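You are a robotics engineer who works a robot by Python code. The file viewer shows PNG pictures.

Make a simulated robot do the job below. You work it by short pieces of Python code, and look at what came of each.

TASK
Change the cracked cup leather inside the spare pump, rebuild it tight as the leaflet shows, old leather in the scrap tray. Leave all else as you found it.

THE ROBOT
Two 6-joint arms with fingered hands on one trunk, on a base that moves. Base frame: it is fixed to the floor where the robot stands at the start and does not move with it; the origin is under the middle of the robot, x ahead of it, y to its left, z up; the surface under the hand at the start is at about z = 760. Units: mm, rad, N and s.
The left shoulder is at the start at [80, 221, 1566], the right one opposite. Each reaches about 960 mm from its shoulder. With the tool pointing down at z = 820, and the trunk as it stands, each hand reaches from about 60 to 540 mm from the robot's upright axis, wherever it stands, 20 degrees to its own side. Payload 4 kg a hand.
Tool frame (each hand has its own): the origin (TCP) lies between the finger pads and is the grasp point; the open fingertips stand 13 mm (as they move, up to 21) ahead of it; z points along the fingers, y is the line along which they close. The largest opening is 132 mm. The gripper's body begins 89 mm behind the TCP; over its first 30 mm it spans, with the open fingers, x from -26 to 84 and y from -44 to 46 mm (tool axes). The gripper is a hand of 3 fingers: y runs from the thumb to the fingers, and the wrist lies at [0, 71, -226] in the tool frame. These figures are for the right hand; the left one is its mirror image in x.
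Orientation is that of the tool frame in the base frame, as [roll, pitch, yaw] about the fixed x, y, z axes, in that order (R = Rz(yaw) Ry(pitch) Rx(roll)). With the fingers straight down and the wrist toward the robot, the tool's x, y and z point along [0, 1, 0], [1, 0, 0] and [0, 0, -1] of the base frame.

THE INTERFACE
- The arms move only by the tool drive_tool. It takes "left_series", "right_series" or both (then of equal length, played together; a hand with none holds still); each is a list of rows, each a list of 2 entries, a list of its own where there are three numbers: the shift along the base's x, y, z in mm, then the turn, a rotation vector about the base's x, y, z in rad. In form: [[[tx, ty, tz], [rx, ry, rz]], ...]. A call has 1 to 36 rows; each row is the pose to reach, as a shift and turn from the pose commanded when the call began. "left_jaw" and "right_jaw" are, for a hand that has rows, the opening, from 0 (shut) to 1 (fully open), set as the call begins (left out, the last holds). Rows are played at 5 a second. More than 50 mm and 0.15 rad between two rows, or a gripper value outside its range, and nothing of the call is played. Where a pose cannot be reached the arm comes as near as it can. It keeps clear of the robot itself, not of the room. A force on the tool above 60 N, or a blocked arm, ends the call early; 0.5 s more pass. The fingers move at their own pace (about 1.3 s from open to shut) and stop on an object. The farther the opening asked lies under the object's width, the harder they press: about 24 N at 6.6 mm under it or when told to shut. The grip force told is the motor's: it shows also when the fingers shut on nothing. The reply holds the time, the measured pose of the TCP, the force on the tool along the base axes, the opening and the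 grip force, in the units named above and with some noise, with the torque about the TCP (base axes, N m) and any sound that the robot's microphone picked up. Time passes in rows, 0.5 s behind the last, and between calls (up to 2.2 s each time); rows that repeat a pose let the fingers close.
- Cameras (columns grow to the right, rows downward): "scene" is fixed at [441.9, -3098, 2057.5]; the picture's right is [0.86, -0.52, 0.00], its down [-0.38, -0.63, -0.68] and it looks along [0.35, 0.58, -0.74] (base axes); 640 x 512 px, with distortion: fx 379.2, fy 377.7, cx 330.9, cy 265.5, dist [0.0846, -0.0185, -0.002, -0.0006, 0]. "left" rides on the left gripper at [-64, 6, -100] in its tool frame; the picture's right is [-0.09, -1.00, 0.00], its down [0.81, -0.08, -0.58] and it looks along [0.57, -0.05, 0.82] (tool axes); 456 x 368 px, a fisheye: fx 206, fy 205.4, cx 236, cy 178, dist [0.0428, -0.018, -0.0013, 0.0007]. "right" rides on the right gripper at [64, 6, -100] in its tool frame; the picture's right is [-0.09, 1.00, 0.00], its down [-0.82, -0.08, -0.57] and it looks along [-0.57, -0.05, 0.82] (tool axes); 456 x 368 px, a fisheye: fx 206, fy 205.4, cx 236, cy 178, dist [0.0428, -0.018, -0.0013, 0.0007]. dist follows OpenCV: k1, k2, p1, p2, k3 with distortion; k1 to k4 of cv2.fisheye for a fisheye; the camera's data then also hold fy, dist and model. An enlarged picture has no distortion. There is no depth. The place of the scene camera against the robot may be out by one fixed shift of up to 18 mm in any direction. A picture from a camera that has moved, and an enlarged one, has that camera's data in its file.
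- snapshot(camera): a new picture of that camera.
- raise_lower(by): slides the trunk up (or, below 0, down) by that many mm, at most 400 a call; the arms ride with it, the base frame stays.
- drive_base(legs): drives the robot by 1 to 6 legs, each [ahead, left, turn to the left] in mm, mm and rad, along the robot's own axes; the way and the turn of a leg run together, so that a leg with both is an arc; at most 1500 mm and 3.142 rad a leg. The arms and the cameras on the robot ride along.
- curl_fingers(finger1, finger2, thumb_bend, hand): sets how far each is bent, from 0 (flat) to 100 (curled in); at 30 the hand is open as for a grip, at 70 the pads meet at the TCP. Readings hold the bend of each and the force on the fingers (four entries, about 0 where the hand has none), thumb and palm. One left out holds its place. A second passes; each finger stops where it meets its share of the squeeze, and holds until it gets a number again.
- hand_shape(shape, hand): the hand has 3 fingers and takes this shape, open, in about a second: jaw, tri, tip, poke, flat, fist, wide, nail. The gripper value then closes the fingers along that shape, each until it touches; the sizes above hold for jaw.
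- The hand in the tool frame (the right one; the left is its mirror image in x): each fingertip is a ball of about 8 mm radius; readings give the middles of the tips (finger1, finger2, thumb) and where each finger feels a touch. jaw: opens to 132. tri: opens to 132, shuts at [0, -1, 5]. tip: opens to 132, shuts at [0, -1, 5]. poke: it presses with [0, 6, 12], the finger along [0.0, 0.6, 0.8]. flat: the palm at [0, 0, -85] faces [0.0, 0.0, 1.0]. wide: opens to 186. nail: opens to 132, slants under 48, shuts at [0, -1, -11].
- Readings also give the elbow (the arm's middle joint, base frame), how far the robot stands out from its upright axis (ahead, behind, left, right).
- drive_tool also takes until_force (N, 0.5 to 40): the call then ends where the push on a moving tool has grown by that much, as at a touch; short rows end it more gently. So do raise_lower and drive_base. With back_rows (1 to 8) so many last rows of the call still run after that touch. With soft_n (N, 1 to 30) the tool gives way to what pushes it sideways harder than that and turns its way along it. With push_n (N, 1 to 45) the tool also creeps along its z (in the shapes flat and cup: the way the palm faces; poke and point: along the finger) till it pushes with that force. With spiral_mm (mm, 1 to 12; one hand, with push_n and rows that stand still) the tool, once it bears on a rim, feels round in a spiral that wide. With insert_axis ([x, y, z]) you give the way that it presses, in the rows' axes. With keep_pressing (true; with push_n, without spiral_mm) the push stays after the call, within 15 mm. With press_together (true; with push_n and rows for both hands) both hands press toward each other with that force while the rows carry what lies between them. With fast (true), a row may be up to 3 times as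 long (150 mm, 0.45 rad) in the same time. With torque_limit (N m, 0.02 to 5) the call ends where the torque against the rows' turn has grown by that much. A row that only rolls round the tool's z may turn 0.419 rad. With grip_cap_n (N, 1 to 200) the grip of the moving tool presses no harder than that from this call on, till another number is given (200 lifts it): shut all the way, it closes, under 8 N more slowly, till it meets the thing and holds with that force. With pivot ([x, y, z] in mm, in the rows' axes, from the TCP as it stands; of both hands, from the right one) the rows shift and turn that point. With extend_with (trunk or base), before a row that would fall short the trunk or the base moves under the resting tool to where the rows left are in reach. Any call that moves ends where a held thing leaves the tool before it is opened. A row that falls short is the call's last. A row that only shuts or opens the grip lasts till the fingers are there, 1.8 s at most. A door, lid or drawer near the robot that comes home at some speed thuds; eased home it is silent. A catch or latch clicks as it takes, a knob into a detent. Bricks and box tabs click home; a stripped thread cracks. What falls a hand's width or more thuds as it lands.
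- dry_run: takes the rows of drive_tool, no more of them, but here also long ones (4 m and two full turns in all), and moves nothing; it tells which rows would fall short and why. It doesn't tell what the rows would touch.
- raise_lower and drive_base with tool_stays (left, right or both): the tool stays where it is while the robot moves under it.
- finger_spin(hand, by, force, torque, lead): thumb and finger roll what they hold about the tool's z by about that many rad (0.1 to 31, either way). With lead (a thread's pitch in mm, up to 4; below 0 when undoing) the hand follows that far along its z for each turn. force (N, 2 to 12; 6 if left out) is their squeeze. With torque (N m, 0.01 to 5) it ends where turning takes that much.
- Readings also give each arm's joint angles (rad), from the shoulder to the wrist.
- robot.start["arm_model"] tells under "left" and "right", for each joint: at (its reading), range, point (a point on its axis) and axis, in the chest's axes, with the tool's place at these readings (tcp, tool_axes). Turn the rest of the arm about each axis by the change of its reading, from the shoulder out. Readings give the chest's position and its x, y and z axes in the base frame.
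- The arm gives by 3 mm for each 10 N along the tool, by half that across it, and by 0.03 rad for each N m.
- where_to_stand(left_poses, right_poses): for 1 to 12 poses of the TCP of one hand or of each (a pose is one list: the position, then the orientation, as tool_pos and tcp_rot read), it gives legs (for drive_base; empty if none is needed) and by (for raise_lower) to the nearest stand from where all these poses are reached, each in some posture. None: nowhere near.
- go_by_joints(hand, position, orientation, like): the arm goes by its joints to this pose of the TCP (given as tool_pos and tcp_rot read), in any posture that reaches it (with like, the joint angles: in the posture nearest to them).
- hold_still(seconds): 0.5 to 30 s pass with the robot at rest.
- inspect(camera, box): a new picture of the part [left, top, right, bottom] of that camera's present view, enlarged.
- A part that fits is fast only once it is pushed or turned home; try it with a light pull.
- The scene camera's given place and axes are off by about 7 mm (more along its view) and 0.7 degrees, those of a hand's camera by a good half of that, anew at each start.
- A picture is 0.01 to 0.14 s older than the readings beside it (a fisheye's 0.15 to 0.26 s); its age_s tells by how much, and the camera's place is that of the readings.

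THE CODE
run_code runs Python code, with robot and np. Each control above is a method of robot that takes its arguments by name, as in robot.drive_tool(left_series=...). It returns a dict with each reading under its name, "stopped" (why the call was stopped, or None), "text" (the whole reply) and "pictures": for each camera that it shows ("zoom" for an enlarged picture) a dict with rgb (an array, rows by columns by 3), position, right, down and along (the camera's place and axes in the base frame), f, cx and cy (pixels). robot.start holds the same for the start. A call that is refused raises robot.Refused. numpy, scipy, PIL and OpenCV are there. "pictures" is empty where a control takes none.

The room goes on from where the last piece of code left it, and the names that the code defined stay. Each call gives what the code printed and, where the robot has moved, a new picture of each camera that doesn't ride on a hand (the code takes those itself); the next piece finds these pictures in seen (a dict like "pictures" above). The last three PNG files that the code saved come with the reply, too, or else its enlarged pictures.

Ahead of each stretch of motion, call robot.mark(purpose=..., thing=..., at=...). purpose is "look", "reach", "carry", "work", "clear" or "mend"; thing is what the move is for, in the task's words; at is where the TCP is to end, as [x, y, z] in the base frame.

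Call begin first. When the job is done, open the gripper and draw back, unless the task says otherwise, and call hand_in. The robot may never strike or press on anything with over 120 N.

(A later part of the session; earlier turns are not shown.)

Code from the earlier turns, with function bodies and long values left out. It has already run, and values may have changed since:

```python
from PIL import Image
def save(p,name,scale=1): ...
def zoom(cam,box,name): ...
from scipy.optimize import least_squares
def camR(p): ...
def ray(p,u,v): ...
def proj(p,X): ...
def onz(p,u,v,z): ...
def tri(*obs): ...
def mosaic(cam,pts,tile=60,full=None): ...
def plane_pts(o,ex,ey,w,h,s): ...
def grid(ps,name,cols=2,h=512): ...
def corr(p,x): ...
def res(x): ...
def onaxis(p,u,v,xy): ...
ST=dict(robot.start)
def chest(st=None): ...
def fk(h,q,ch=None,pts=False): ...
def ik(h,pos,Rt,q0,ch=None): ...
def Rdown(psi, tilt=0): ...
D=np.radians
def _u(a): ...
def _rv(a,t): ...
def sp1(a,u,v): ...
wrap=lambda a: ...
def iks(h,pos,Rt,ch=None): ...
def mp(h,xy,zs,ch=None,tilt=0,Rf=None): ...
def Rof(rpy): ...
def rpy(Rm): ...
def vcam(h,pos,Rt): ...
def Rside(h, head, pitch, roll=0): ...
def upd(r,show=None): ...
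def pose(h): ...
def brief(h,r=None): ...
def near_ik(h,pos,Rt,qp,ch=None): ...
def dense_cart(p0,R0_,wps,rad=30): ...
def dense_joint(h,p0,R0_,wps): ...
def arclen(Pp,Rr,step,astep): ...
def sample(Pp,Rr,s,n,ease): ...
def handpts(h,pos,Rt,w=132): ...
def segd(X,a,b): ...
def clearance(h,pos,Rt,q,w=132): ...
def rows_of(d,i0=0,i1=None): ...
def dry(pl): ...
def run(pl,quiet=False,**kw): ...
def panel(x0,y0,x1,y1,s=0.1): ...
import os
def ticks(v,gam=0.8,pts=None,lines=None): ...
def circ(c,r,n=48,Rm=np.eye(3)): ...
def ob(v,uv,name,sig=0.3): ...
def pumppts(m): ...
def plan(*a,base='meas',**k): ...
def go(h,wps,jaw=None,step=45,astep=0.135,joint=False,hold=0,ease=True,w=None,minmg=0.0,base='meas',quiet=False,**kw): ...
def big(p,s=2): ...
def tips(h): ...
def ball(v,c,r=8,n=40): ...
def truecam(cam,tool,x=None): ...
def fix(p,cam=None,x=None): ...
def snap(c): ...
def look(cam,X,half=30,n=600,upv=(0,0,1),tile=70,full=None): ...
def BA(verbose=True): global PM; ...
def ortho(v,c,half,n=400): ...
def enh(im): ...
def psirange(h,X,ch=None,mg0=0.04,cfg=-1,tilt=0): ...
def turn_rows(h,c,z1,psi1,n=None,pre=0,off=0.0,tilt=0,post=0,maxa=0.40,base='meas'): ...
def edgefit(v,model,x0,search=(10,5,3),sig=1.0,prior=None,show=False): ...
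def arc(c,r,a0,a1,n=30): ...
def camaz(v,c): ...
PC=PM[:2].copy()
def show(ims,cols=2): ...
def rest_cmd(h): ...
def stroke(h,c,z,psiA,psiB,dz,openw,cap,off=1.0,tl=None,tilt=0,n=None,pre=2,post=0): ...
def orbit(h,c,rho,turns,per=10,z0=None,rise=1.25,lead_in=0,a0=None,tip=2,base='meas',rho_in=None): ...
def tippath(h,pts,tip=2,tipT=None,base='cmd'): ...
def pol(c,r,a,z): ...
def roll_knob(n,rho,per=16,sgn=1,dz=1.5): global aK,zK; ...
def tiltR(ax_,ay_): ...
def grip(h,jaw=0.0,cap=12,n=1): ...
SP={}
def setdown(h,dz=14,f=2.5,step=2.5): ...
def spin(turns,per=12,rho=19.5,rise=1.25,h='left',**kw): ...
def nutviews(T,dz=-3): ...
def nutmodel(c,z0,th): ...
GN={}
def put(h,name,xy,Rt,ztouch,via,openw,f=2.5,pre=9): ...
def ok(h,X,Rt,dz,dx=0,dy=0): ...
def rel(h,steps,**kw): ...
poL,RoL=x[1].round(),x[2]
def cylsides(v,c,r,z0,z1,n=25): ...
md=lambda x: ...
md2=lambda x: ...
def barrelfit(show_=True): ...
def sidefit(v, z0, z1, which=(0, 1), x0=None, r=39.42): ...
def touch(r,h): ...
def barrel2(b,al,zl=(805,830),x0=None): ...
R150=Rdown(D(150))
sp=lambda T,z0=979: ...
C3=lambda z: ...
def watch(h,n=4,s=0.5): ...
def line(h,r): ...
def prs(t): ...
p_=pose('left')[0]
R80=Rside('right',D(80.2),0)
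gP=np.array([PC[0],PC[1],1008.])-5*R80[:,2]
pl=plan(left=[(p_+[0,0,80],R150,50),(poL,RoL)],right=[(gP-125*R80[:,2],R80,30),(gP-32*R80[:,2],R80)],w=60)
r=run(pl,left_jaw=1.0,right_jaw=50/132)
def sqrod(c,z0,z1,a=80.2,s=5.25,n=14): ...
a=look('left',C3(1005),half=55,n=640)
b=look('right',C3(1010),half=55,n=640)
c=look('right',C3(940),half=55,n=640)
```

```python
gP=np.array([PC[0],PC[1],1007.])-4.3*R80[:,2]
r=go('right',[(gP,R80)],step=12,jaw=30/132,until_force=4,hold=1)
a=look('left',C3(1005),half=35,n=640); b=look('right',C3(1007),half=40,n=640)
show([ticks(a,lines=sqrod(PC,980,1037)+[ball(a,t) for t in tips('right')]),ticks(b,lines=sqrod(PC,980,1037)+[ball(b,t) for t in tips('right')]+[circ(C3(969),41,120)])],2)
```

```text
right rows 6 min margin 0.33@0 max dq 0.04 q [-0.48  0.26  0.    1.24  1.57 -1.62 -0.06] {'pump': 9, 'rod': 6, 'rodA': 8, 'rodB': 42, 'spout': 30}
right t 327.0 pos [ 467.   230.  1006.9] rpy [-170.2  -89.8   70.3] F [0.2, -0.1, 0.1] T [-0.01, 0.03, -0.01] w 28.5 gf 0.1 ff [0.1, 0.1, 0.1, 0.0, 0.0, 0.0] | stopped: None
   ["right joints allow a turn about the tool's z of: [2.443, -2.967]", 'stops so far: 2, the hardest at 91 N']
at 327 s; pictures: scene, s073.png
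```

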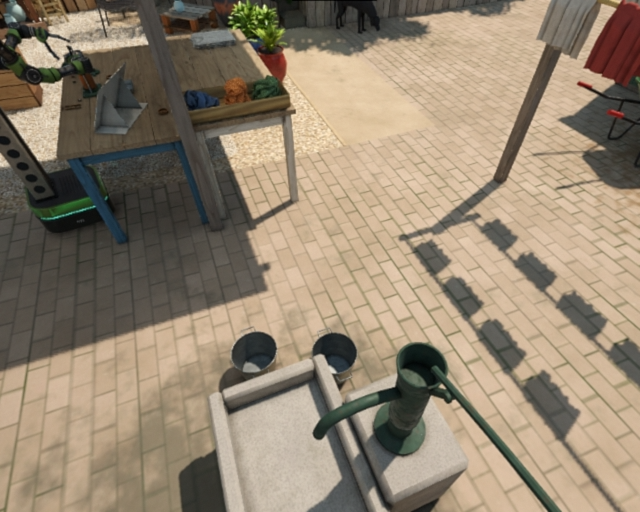

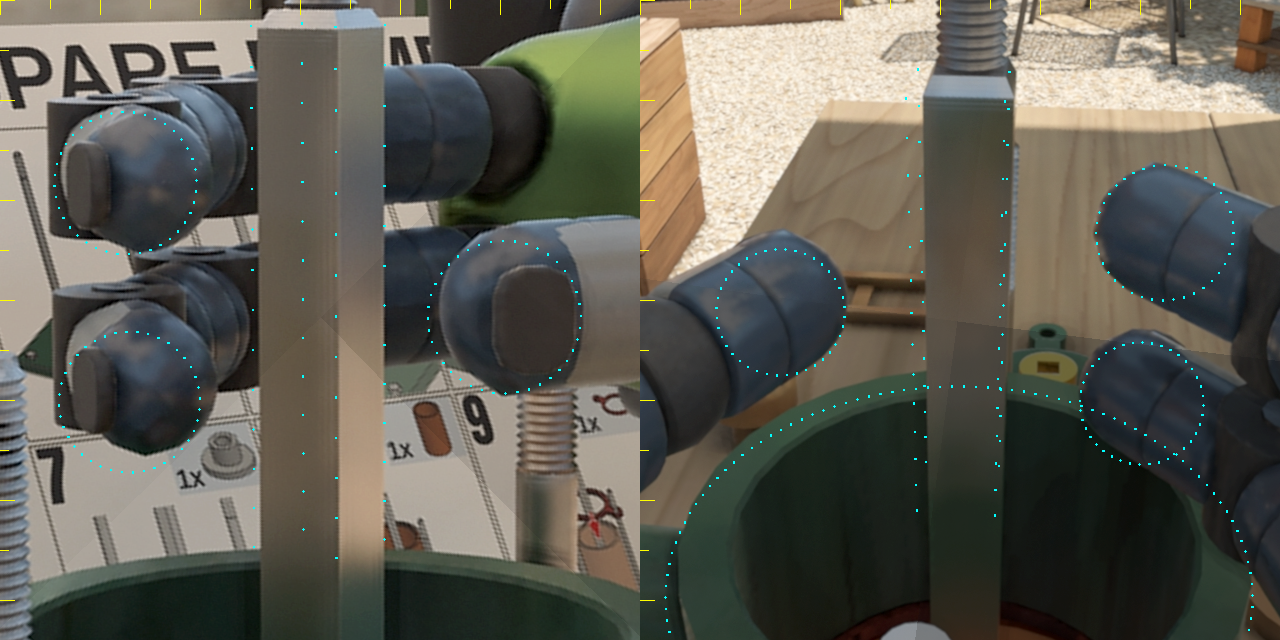

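```python
y_=R80[:,1]*0.8
r=upd(robot.drive_tool(right_series=[[[float(y_[0]),float(y_[1]),0],[0,0,0]]]*5,right_jaw=0.0,grip_cap_n=18)); line('right',r); print(ST['right_fingertips'])
r=watch('right',1)
a=look('left',C3(1005),half=35,n=640); b=look('right',C3(1007),half=40,n=640)
show([ticks(a,lines=sqrod(PC,980,1037)+[ball(a,t) for t in tips('right')]),ticks(b,lines=sqrod(PC,980,1037)+[ball(b,t) for t in tips('right')]+[circ(C3(969),41,120)])],2)
```

```text
329.1 [465.9, 230.2, 1006.9] F [0.2, -0.5, 0.2] mean [0.21, 0.66, 0.04] T [-0.02, 0.0, -0.06] w 6.3 gf 17.3 ff [8.5, 8.7, 0.0, 0.0, 17.1, 0.1] [[12.2, 4.8, 5.8], [-12.4, 5.3, 5.1], [0.6, -5.1, 3.4]]  
[[12.1, 9.9, 4.7], [-12.2, 10.3, 4.8], [0.5, -10.4, 3.5]]
329.6 [465.9, 230.2, 1006.9] F [-0.2, 0.9, -0.5] mean [-0.17, 0.7, 0.17] T [0.01, 0.01, -0.01] w 6.3 gf 18.2 ff [8.6, 8.7, 0.0, 0.1, 17.1, 0.1] [[11.6, 5.2, 5.2], [-11.7, 4.5, 4.9], [0.0, -5.0, 2.5]]
at 330 s; pictures: scene, s074.png
```

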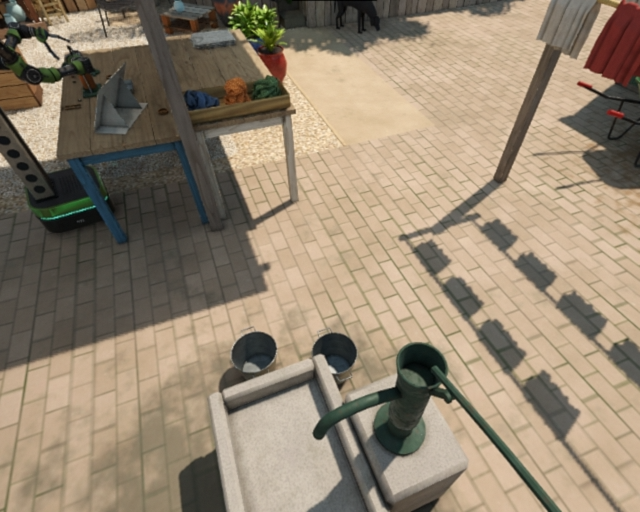

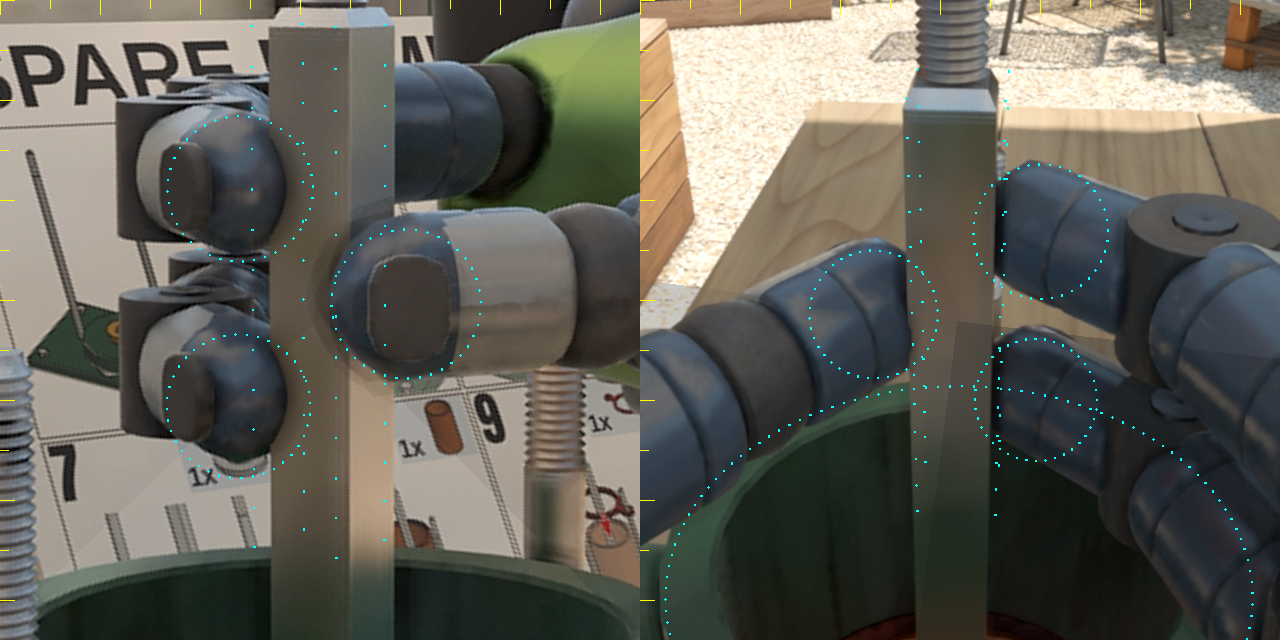

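```python
GN['piston']=pose('right')
robot.mark(purpose='work',thing='piston (draw it out of the barrel)',at=[466.,230.,1175.])
r=upd(robot.drive_tool(right_series=[[[0,0,z_],[0,0,0]] for z_ in (2,5,9,14,20,20,20)],until_force=12)); line('right',r)
a=look('left',C3(990),half=90,n=640); b=look('right',C3(940),half=55,n=640)
show([ticks(a),ticks(b,gam=0.5)],2)
```

```text
331.2 [467.6, 231.5, 1027.6] F [-0.6, 0.2, -6.8] mean [0.26, -0.47, -6.1] T [-0.01, -0.01, -0.01] w 6.3 gf 18.2 ff [8.6, 9.2, 0.1, 0.0, 17.8, 0.1] [[11.9, 5.1, 4.7], [-11.7, 4.7, 4.9], [0.0, -5.1, 4.2]]
at 331 s; pictures: scene, s075.png
```

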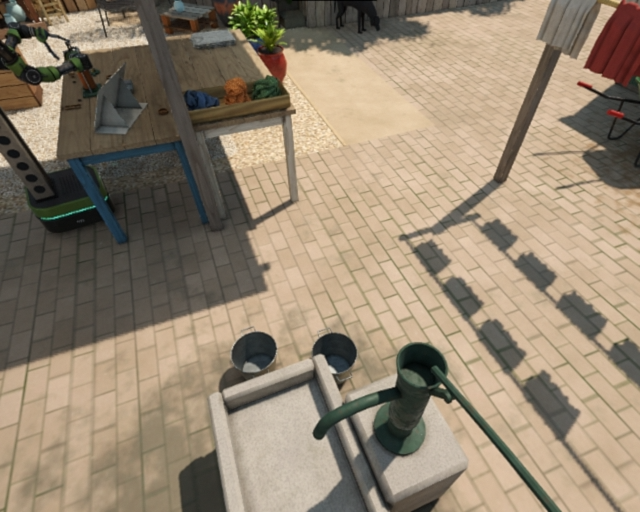

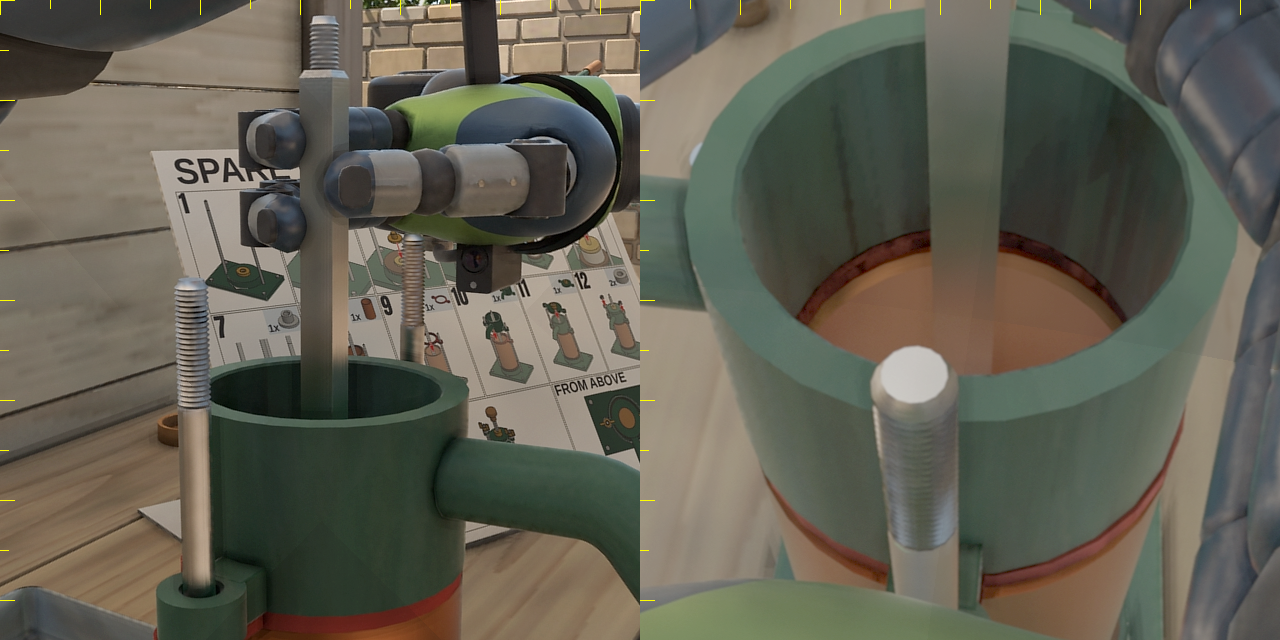

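```python
zs=np.linspace(0,152,17)[1:]
r=upd(robot.drive_tool(right_series=[[[0,0,float(z_)],[0,0,0]] for z_ in zs]+[[[0,0,152.],[0,0,0]]]*2,until_force=7)); line('right',r)
a=look('left',C3(1005),half=60,n=800); b=look('right',C3(1010),half=50,n=800)
show([ticks(a),ticks(b,gam=0.7)],2)
```

```text
335.4 [467.4, 229.7, 1106.9] F [-0.3, -0.2, -9.8] mean  T [-0.02, -0.03, -0.01] w 5.8 gf 18.1 ff [8.8, 8.6, 0.0, 0.1, 17.6, 0.0] [[10.8, 3.8, 5.2], [-11.6, 4.8, 5.4], [0.1, -5.2, 2.7]] stopped in row 10 (right hand): the force on the tool changed by as much as was asked; the commanded pose now lies on the row's line, as far along as the tool got
at 335 s; pictures: scene, s076.png
```

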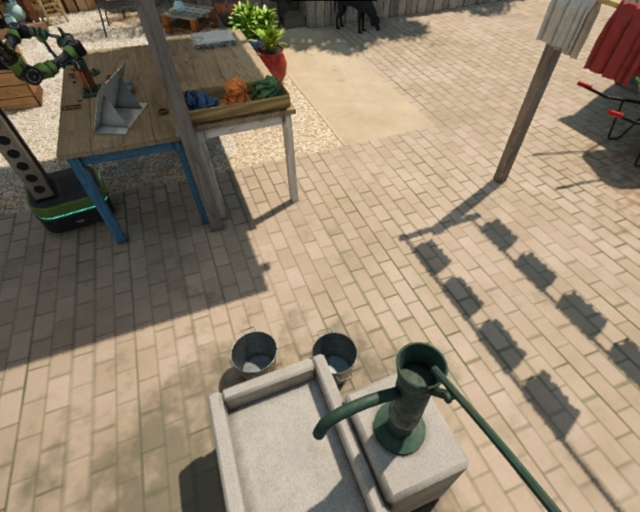

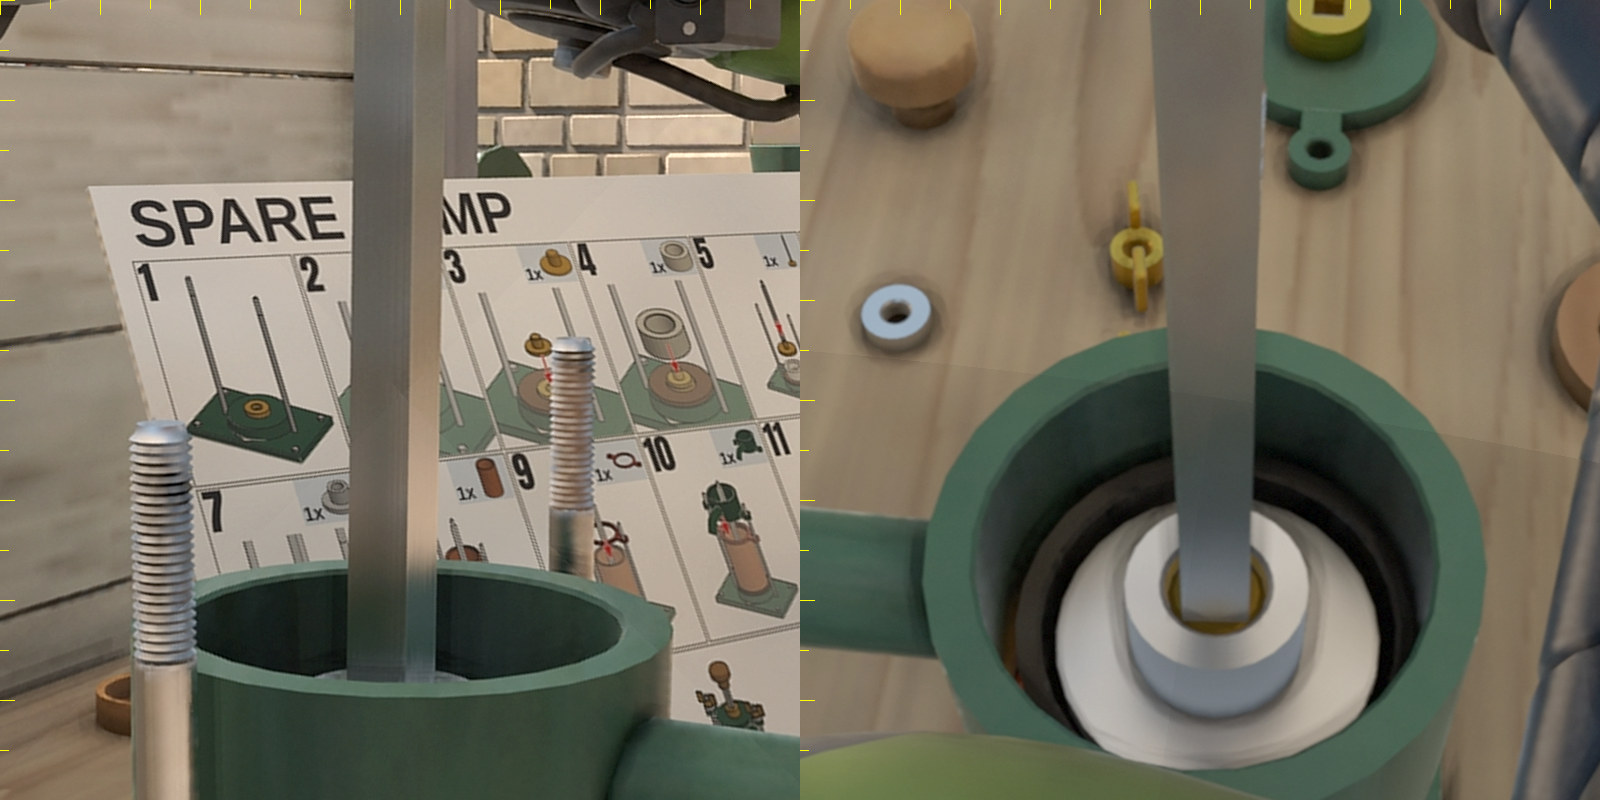

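```python
r=watch('right',2,0.7)
a=look('left',C3(930),half=65,n=800); b=look('right',C3(950),half=45,n=800)
show([ticks(a,lines=[circ(C3(969),41,90),circ(C3(920),41,90)]),ticks(b,gam=0.5,lines=[circ(C3(969),33.5,90),circ(C3(969),41,90)])],2)
```

```text
336.1 [467.4, 229.8, 1106.7] F [-0.1, 0.5, -8.0] mean [-0.25, -0.19, -8.94] T [-0.06, 0.03, -0.03] w 5.8 gf 18.3 ff [8.9, 8.7, 0.0, 0.0, 17.4, 0.0] [[11.1, 3.6, 4.5], [-12.1, 5.4, 5.4], [-0.3, -5.4, 3.8]]  
336.8 [467.4, 229.8, 1106.6] F [-0.4, 0.1, -8.1] mean [-0.03, -0.17, -8.39] T [-0.02, -0.02, -0.01] w 5.8 gf 18.2 ff [8.9, 8.7, 0.0, 0.0, 17.4, 0.0] [[11.1, 4.1, 5.0], [-11.9, 5.0, 5.2], [-0.8, -4.8, 4.3]]
at 337 s; pictures: scene, s077.png
```

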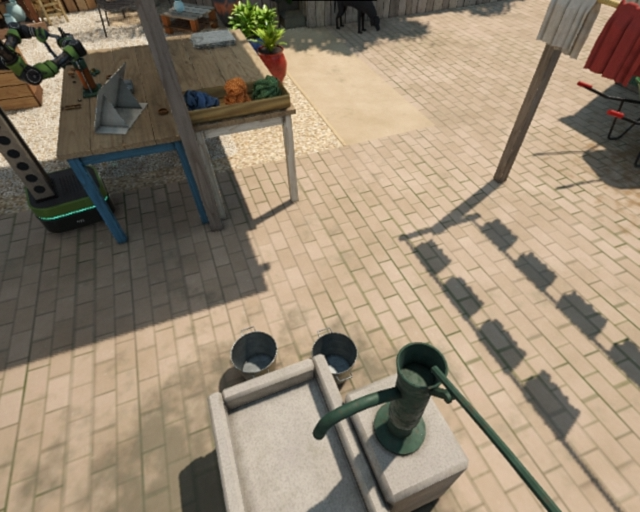

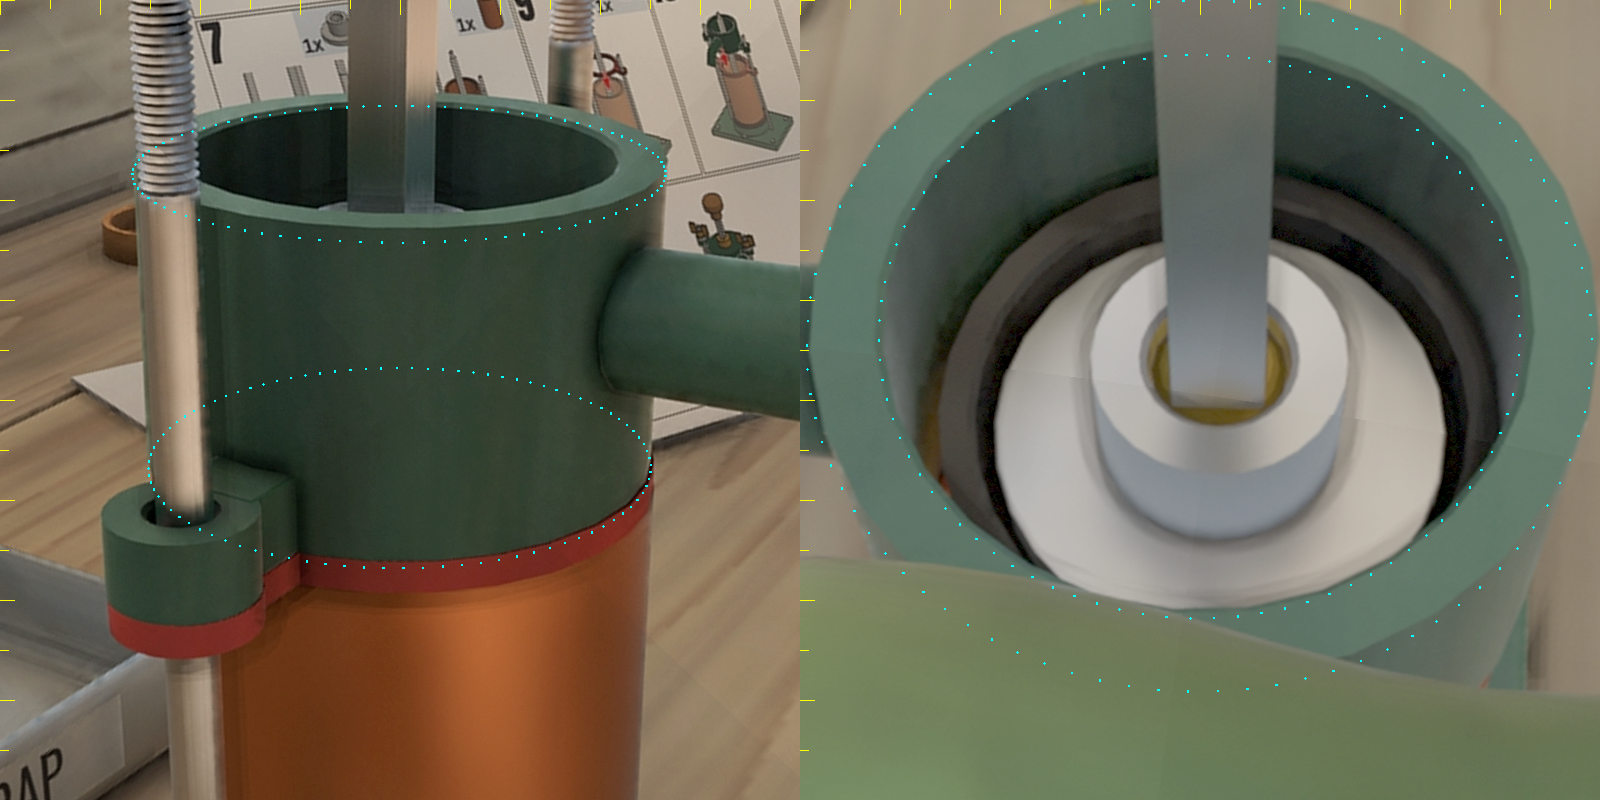

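```python
y_=-R80[:,1]*2.0
rows=[[[float(y_[0])*u,float(y_[1])*u,z_],[0,0,0]] for u,z_ in ((0.6,-0.5),(1,-0.5),(1,2),(1,6),(1,12),(1,20),(1,28),(1,36),(1,44),(1,52),(1,60),(1,68),(1,76),(1,76),(1,76))]
r=upd(robot.drive_tool(right_series=rows,until_force=6)); line('right',r)
a=look('left',C3(1005),half=60,n=800); b=look('right',C3(1010),half=50,n=800)
show([ticks(a),ticks(b,gam=0.7)],2)
```

```text
338.4 [464.4, 230.2, 1107.1] F [-0.5, 0.2, -10.8] mean  T [-0.05, -0.04, 0.01] w 5.7 gf 17.9 ff [8.6, 9.0, 0.0, 0.1, 17.8, 0.1] [[11.7, 3.8, 5.3], [-11.6, 4.4, 5.3], [0.2, -4.6, 4.6]] stopped in row 5 (right hand): the force on the tool changed by as much as was asked; the commanded pose now lies on the row's line, as far along as the tool got
at 338 s; pictures: scene, s078.png
```

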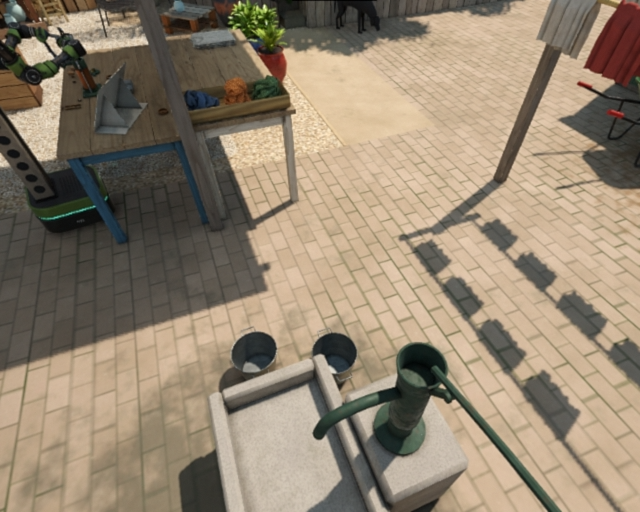

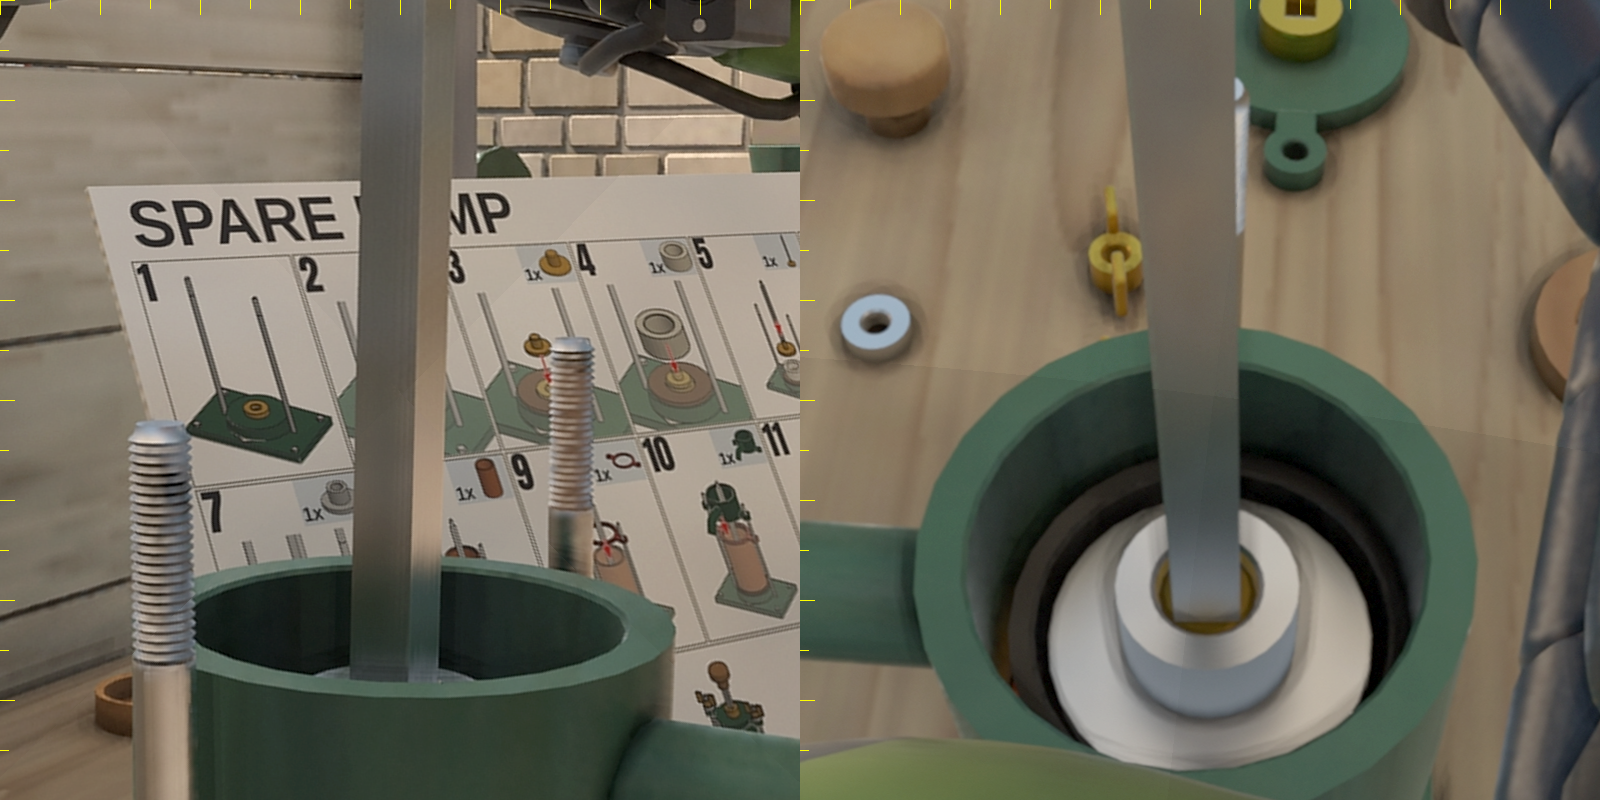

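```python
robot.mark(purpose='mend',thing='piston',at=[464.4,230.2,1103.])
r=upd(robot.drive_tool(right_series=[[[0,0,-2.5],[0,0,0]],[[0,0,-5],[0,0,0]],[[0,0,-5],[0,0,0]],[[0,0,-5],[0,0,0]]])); line('right',r)
a=look('left',C3(1005),half=60,n=800); b=look('right',C3(950),half=45,n=800)
def headfit(v,r_=41.0):
    az=camaz(v,PC)
    return edgefit(v,lambda x:[arc([x[0],x[1],969],r_,az+D(75),az+D(165),30),arc([x[0],x[1],969],r_,az-D(165),az-D(75),30)],PC[:2],search=(14,7,3))
hc,e_=headfit(b); print('head in right cam',hc,e_)
fo,e_=edgefit(b,lambda x:[arc([x[0],x[1],x[2]],x[3],D(110),D(410),60)],[hc[0]+1,hc[1],946,14],search=(14,7,3),prior=[100,0.3,100,100]); print('hub',fo,e_)
show([ticks(a),ticks(b,gam=0.5,lines=[circ(np.r_[hc,969],41,90),circ(np.r_[fo[:3]],fo[3])])],2)
```

```text
339.3 [465.6, 231.2, 1101.9] F [-0.6, 0.5, -5.4] mean [-0.14, 0.1, -5.98] T [-0.02, -0.02, -0.03] w 5.7 gf 18.5 ff [9.2, 8.5, 0.1, 0.1, 17.5, 0.0] [[11.2, 3.5, 4.9], [-11.4, 5.1, 5.2], [-0.6, -4.8, 3.3]]  
head in right cam [467.94 234.  ] 0.6871312628065989
hub [468.7  234.   942.15  14.84] 1.2208132961015374
at 339 s; pictures: scene, s079.png
```

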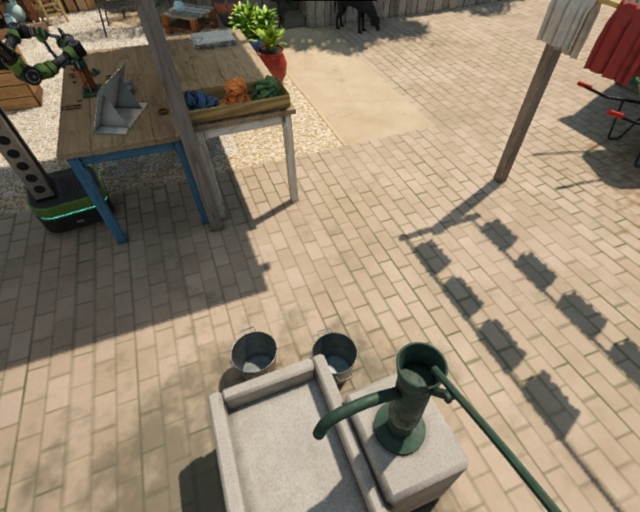

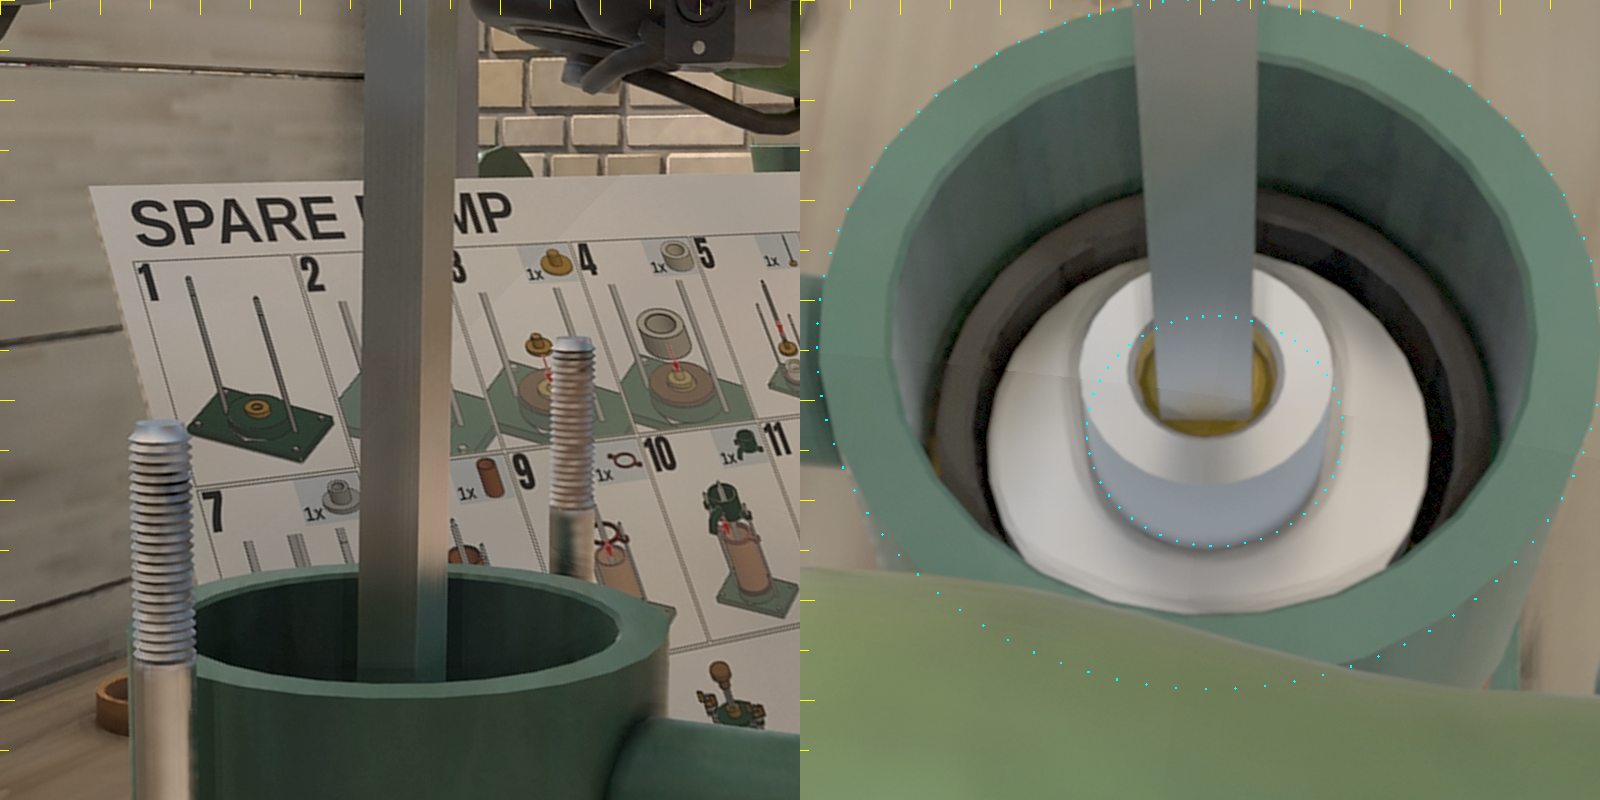

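```python
robot.mark(purpose='work',thing='piston (draw it out of the barrel)',at=[465.,231.,1183.])
rows=[[[0,0,float(z_)],[0,0,0]] for z_ in (2,5,8,12,18,26,34,42,50,58,66,74,81,81,81)]
r=upd(robot.drive_tool(right_series=rows,until_force=5)); line('right',r)
a=look('left',C3(1005),half=60,n=800); b=look('right',C3(pose('right')[0][2]-152),half=45,n=800)
show([ticks(a),ticks(b,gam=0.6)],2)
```

```text
340.7 [465.1, 230.0, 1106.7] F [0.6, 0.5, -8.3] mean  T [-0.02, 0.0, 0.03] w 5.7 gf 18.0 ff [8.7, 9.1, 0.0, 0.0, 17.5, 0.1] [[11.8, 4.0, 4.9], [-11.8, 4.9, 4.9], [0.0, -4.8, 4.6]] stopped in row 4 (right hand): the force on the tool changed by as much as was asked; the commanded pose now lies on the row's line, as far along as the tool got
at 341 s; pictures: scene, s080.png
```

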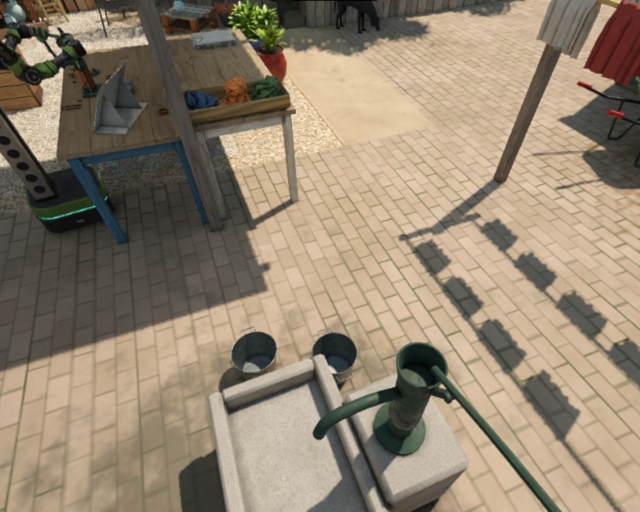

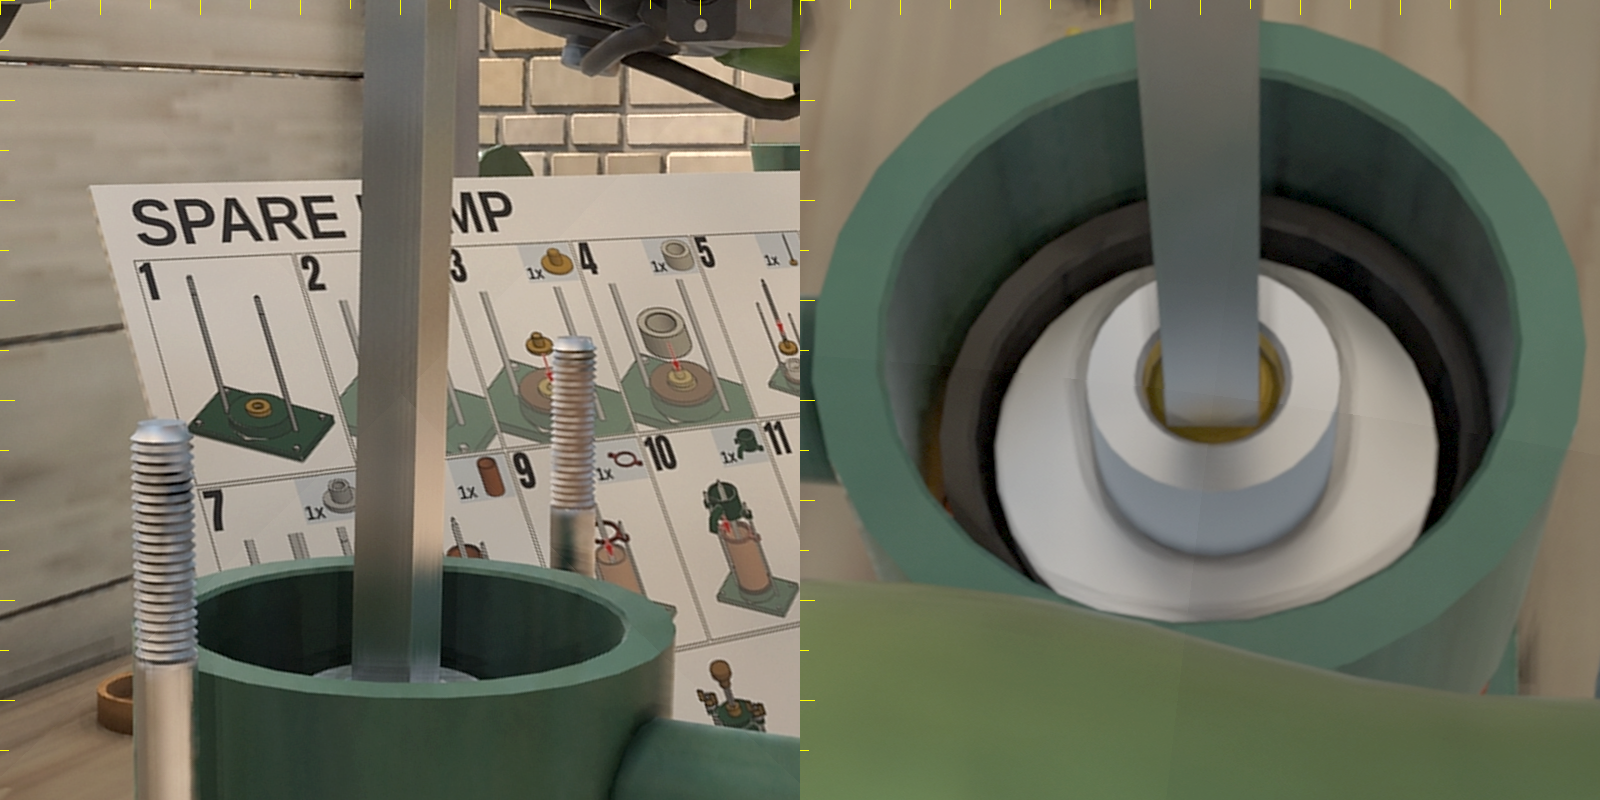

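```python
b=look('right',C3(950),half=42,n=1000); a=look('left',C3(960),half=46,n=900)
hc,e_=headfit(b); print('head',hc,e_)
vf=fix(b); print('cam',vf['position'], 'left cam',fix(a)['position'])
def rb(u,v,z): 
    X=onz(vf,u,v,z); return X
show([ticks(b,gam=0.45,lines=[circ(np.r_[hc,969],41,120)]),ticks(a,gam=0.6,lines=[circ(C3(969),41,120)])],2)
```

```text
head [467.25 235.59] 0.01406003780633959
cam [ 455.9   124.03 1170.35] left cam [ 361.53  502.94 1044.82]
scaled 0.975
at 341 s; pictures: s081.png
```

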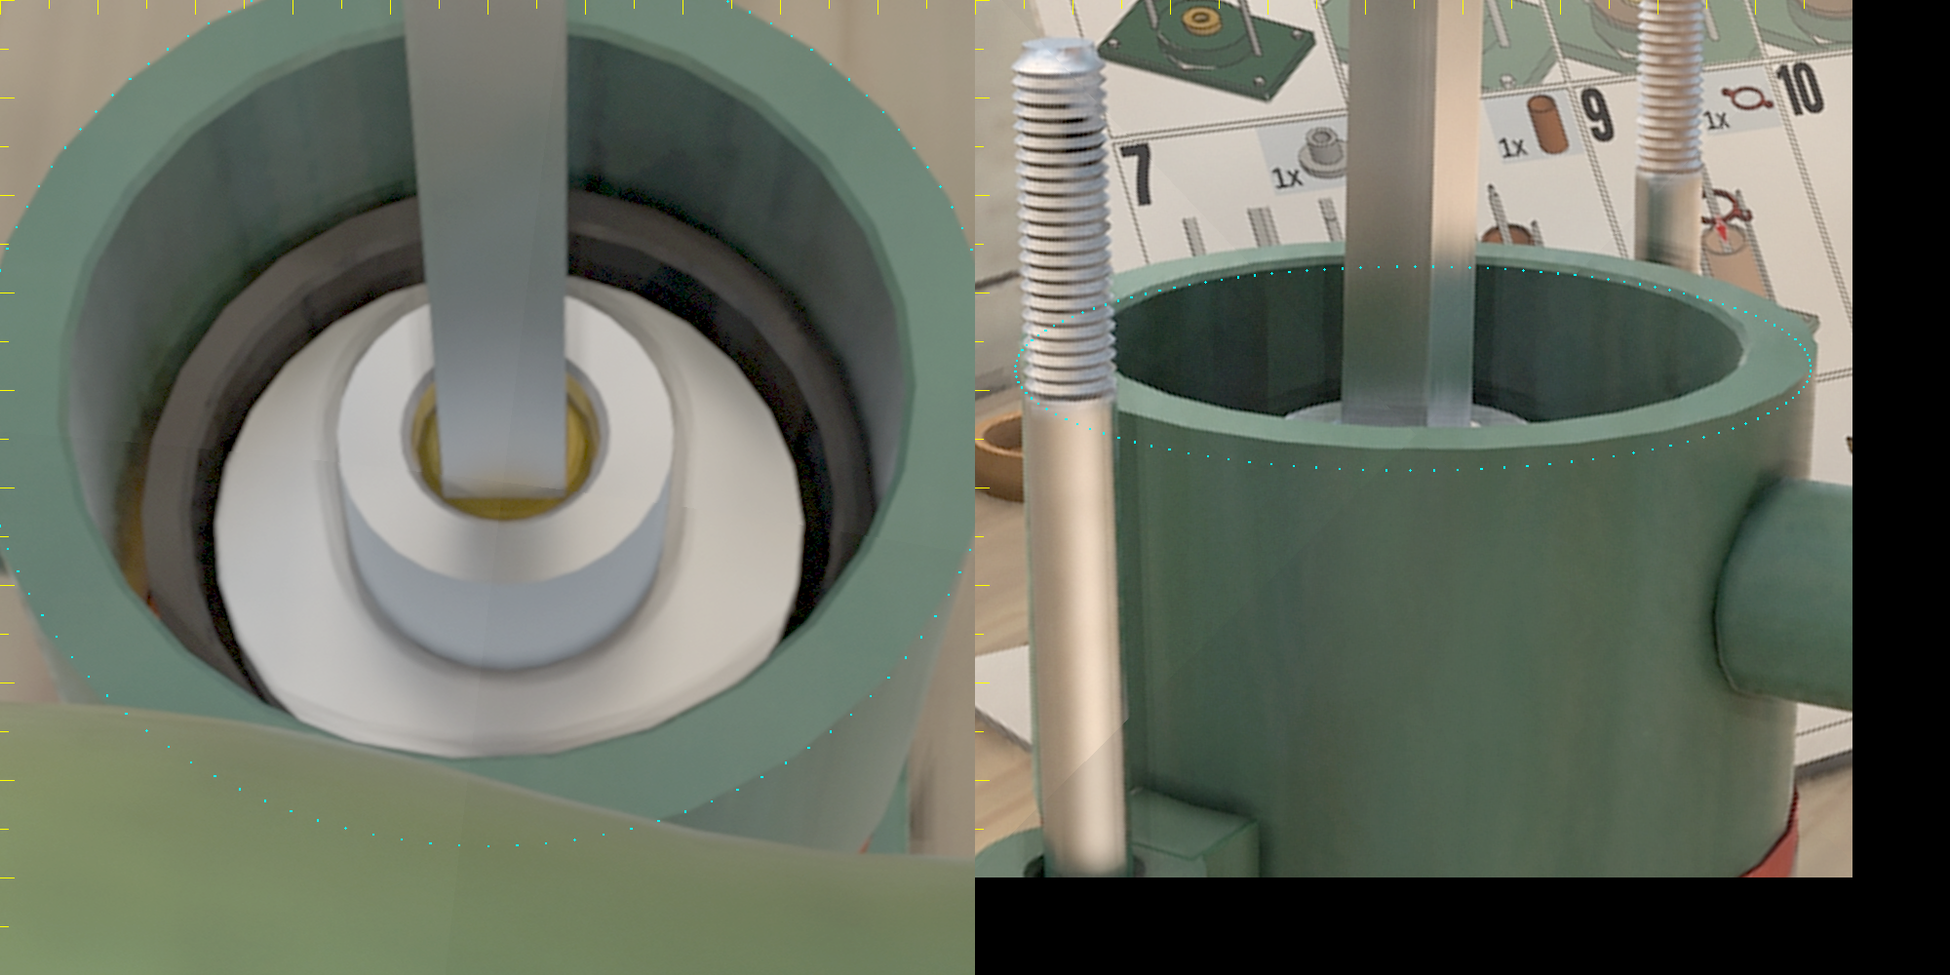

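```python
k=1/0.975
va=fix(a)
def fitc(v,pts,x0,fixed):
    pts=np.array(pts,float)
    def full(y):
        x=np.array(x0,float); x[[i for i in range(4) if i not in fixed]]=y; return x
    def rs(y):
        x=full(y); return [np.hypot(*(onz(v,u,w,x[2])[:2]-x[:2]))-x[3] for u,w in pts]
    so=least_squares(rs,[x0[i] for i in range(4) if i not in fixed]); return full(so.x).round(2),np.round(so.fun,2)
L=lambda P_:[((u-975)*k,w*k) for u,w in P_]; Rr=lambda P_:[(u*k,w*k) for u,w in P_]
az=camaz(a,PC); 
hl,e=fitc(va,L([(1440,450),(1200,432),(1680,424),(1812,345),(1660,262),(1500,243),(1300,243),(1180,258)]),[PC[0],PC[1],971,41],[1,3]); print('head left',hl,e)
print('hub left',fitc(va,L([(1286,417),(1310,409),(1340,404),(1480,406),(1505,412),(1524,420)]),[hl[0]+1,hl[1],958,13.8],[1,3]))
for cy in (hc[1]-1,hc[1],hc[1]+1):
    print(cy,'hub',fitc(vf,Rr([(338,432),(673,432),(505,584),(420,563),(590,561),(430,303),(570,296),(355,365),(655,365)]),[468,cy,958,14],[1]))
    print('   flange',fitc(vf,Rr([(215,530),(804,520),(410,287),(575,276),(260,385),(750,385),(300,720),(450,757)]),[468,cy,940,26],[1]))
    print('   leather',fitc(vf,Rr([(143,520),(415,192),(572,192),(190,355),(290,250),(720,255),(820,365),(872,480),(150,600)]),[468,cy,945,32],[1]))
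print('bore',fitc(vf,Rr([(72,385),(902,385),(400,42),(580,45),(160,165),(820,170),(500,757)]),[467,hc[1],968.3,33.5],[2]))
```

```text
head left [466.68 233.89 971.87  41.  ] [ 3.19  1.93  2.4  -0.13  0.49  1.05  2.24  1.81]
hub left (array([468.16, 233.89, 960.33,  13.8 ]), array([ 0.28,  0.12, -0.29, -0.13,  0.07,  0.22]))
234.58941775211997 hub (array([468.49, 234.59, 958.86,  14.03]), array([-0.06, -0.04,  0.09,  0.06, -0.15, -0.17,  0.09,  0.11,  0.07]))
   flange (array([468.68, 234.59, 943.37,  25.37]), array([ 0.4 ,  0.86, -0.7 , -0.36,  0.3 ,  0.06,  1.15, -1.72]))
   leather (array([468.41, 234.59, 946.7 ,  31.71]), array([-0.24,  0.56,  0.15, -0.33, -0.04, -0.29, -0.61,  0.54,  0.26]))
235.58941775211997 hub (array([468.6 , 235.59, 956.95,  14.16]), array([-0.06, -0.04,  0.09,  0.06, -0.15, -0.17,  0.09,  0.11,  0.07]))
   flange (array([468.79, 235.59, 941.31,  25.6 ]), array([ 0.4 ,  0.87, -0.71, -0.36,  0.3 ,  0.06,  1.16, -1.73]))
   leather (array([468.52, 235.59, 944.68,  32.  ]), array([-0.24,  0.56,  0.15, -0.34, -0.04, -0.29, -0.62,  0.55,  0.27]))
236.58941775211997 hub (array([468.72, 236.59, 955.04,  14.28]), array([-0.06, -0.04,  0.09,  0.06, -0.15, -0.17,  0.09,  0.11,  0.07]))
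   flange (array([468.91, 236.59, 939.26,  25.83]), array([ 0.41,  0.88, -0.72, -0.36,  0.3 ,  0.06,  1.18, -1.75]))
   leather (array([468.63, 236.59, 942.66,  32.29]), array([-0.25,  0.57,  0.15, -0.34, -0.04, -0.3 , -0.62,  0.55,  0.27]))
bore (array([467.01, 235.1 , 968.3 ,  33.38]), array([ 0.02,  0.02, -0.26, -0.46,  0.41,  0.47, -0.2 ]))
at 341 s; pictures: none, as the robot has not moved
```

```python
robot.mark(purpose='mend',thing='piston (twist it past the tight spot)',at=[465.,230.,1115.])
piv=[float(x) for x in R80[:,2]*4.3]
def tw(steps,**kw):
    r=upd(robot.drive_tool(right_series=[[[0,0,float(z_)],[0,0,float(D(a_))]] for z_,a_ in steps],pivot=[float(x) for x in pose('right')[1][:,2]*4.3],**kw)); line('right',r)
    Rt=pose('right')[1]; print('   heading %.1f'%np.degrees(np.arctan2(Rt[1,2],Rt[0,2]))); return r
r=tw([(-1.5,0),(-3,-2),(-3,-6),(-1,-6),(1,-6),(3,-6),(6,-6),(9,-6),(12,-6)],until_force=8)
b=look('right',C3(pose('right')[0][2]-155),half=42,n=700); a=look('left',C3(950),half=60,n=700)
show([ticks(b,gam=0.5),ticks(a)],2)
```

```text
343.0 [464.1, 233.2, 1106.5] F [0.1, -0.7, -11.0] mean  T [-0.05, -0.04, 0.04] w 5.7 gf 17.7 ff [8.4, 9.3, 0.0, 0.0, 17.8, 0.0] [[11.1, 4.3, 4.4], [-12.3, 5.0, 5.5], [-0.1, -5.7, 3.9]] stopped in row 9 (right hand): the force on the tool changed by as much as was asked; the commanded pose now lies on the row's line, as far along as the tool got 
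   heading 74.2
at 343 s; pictures: scene, s082.png
```

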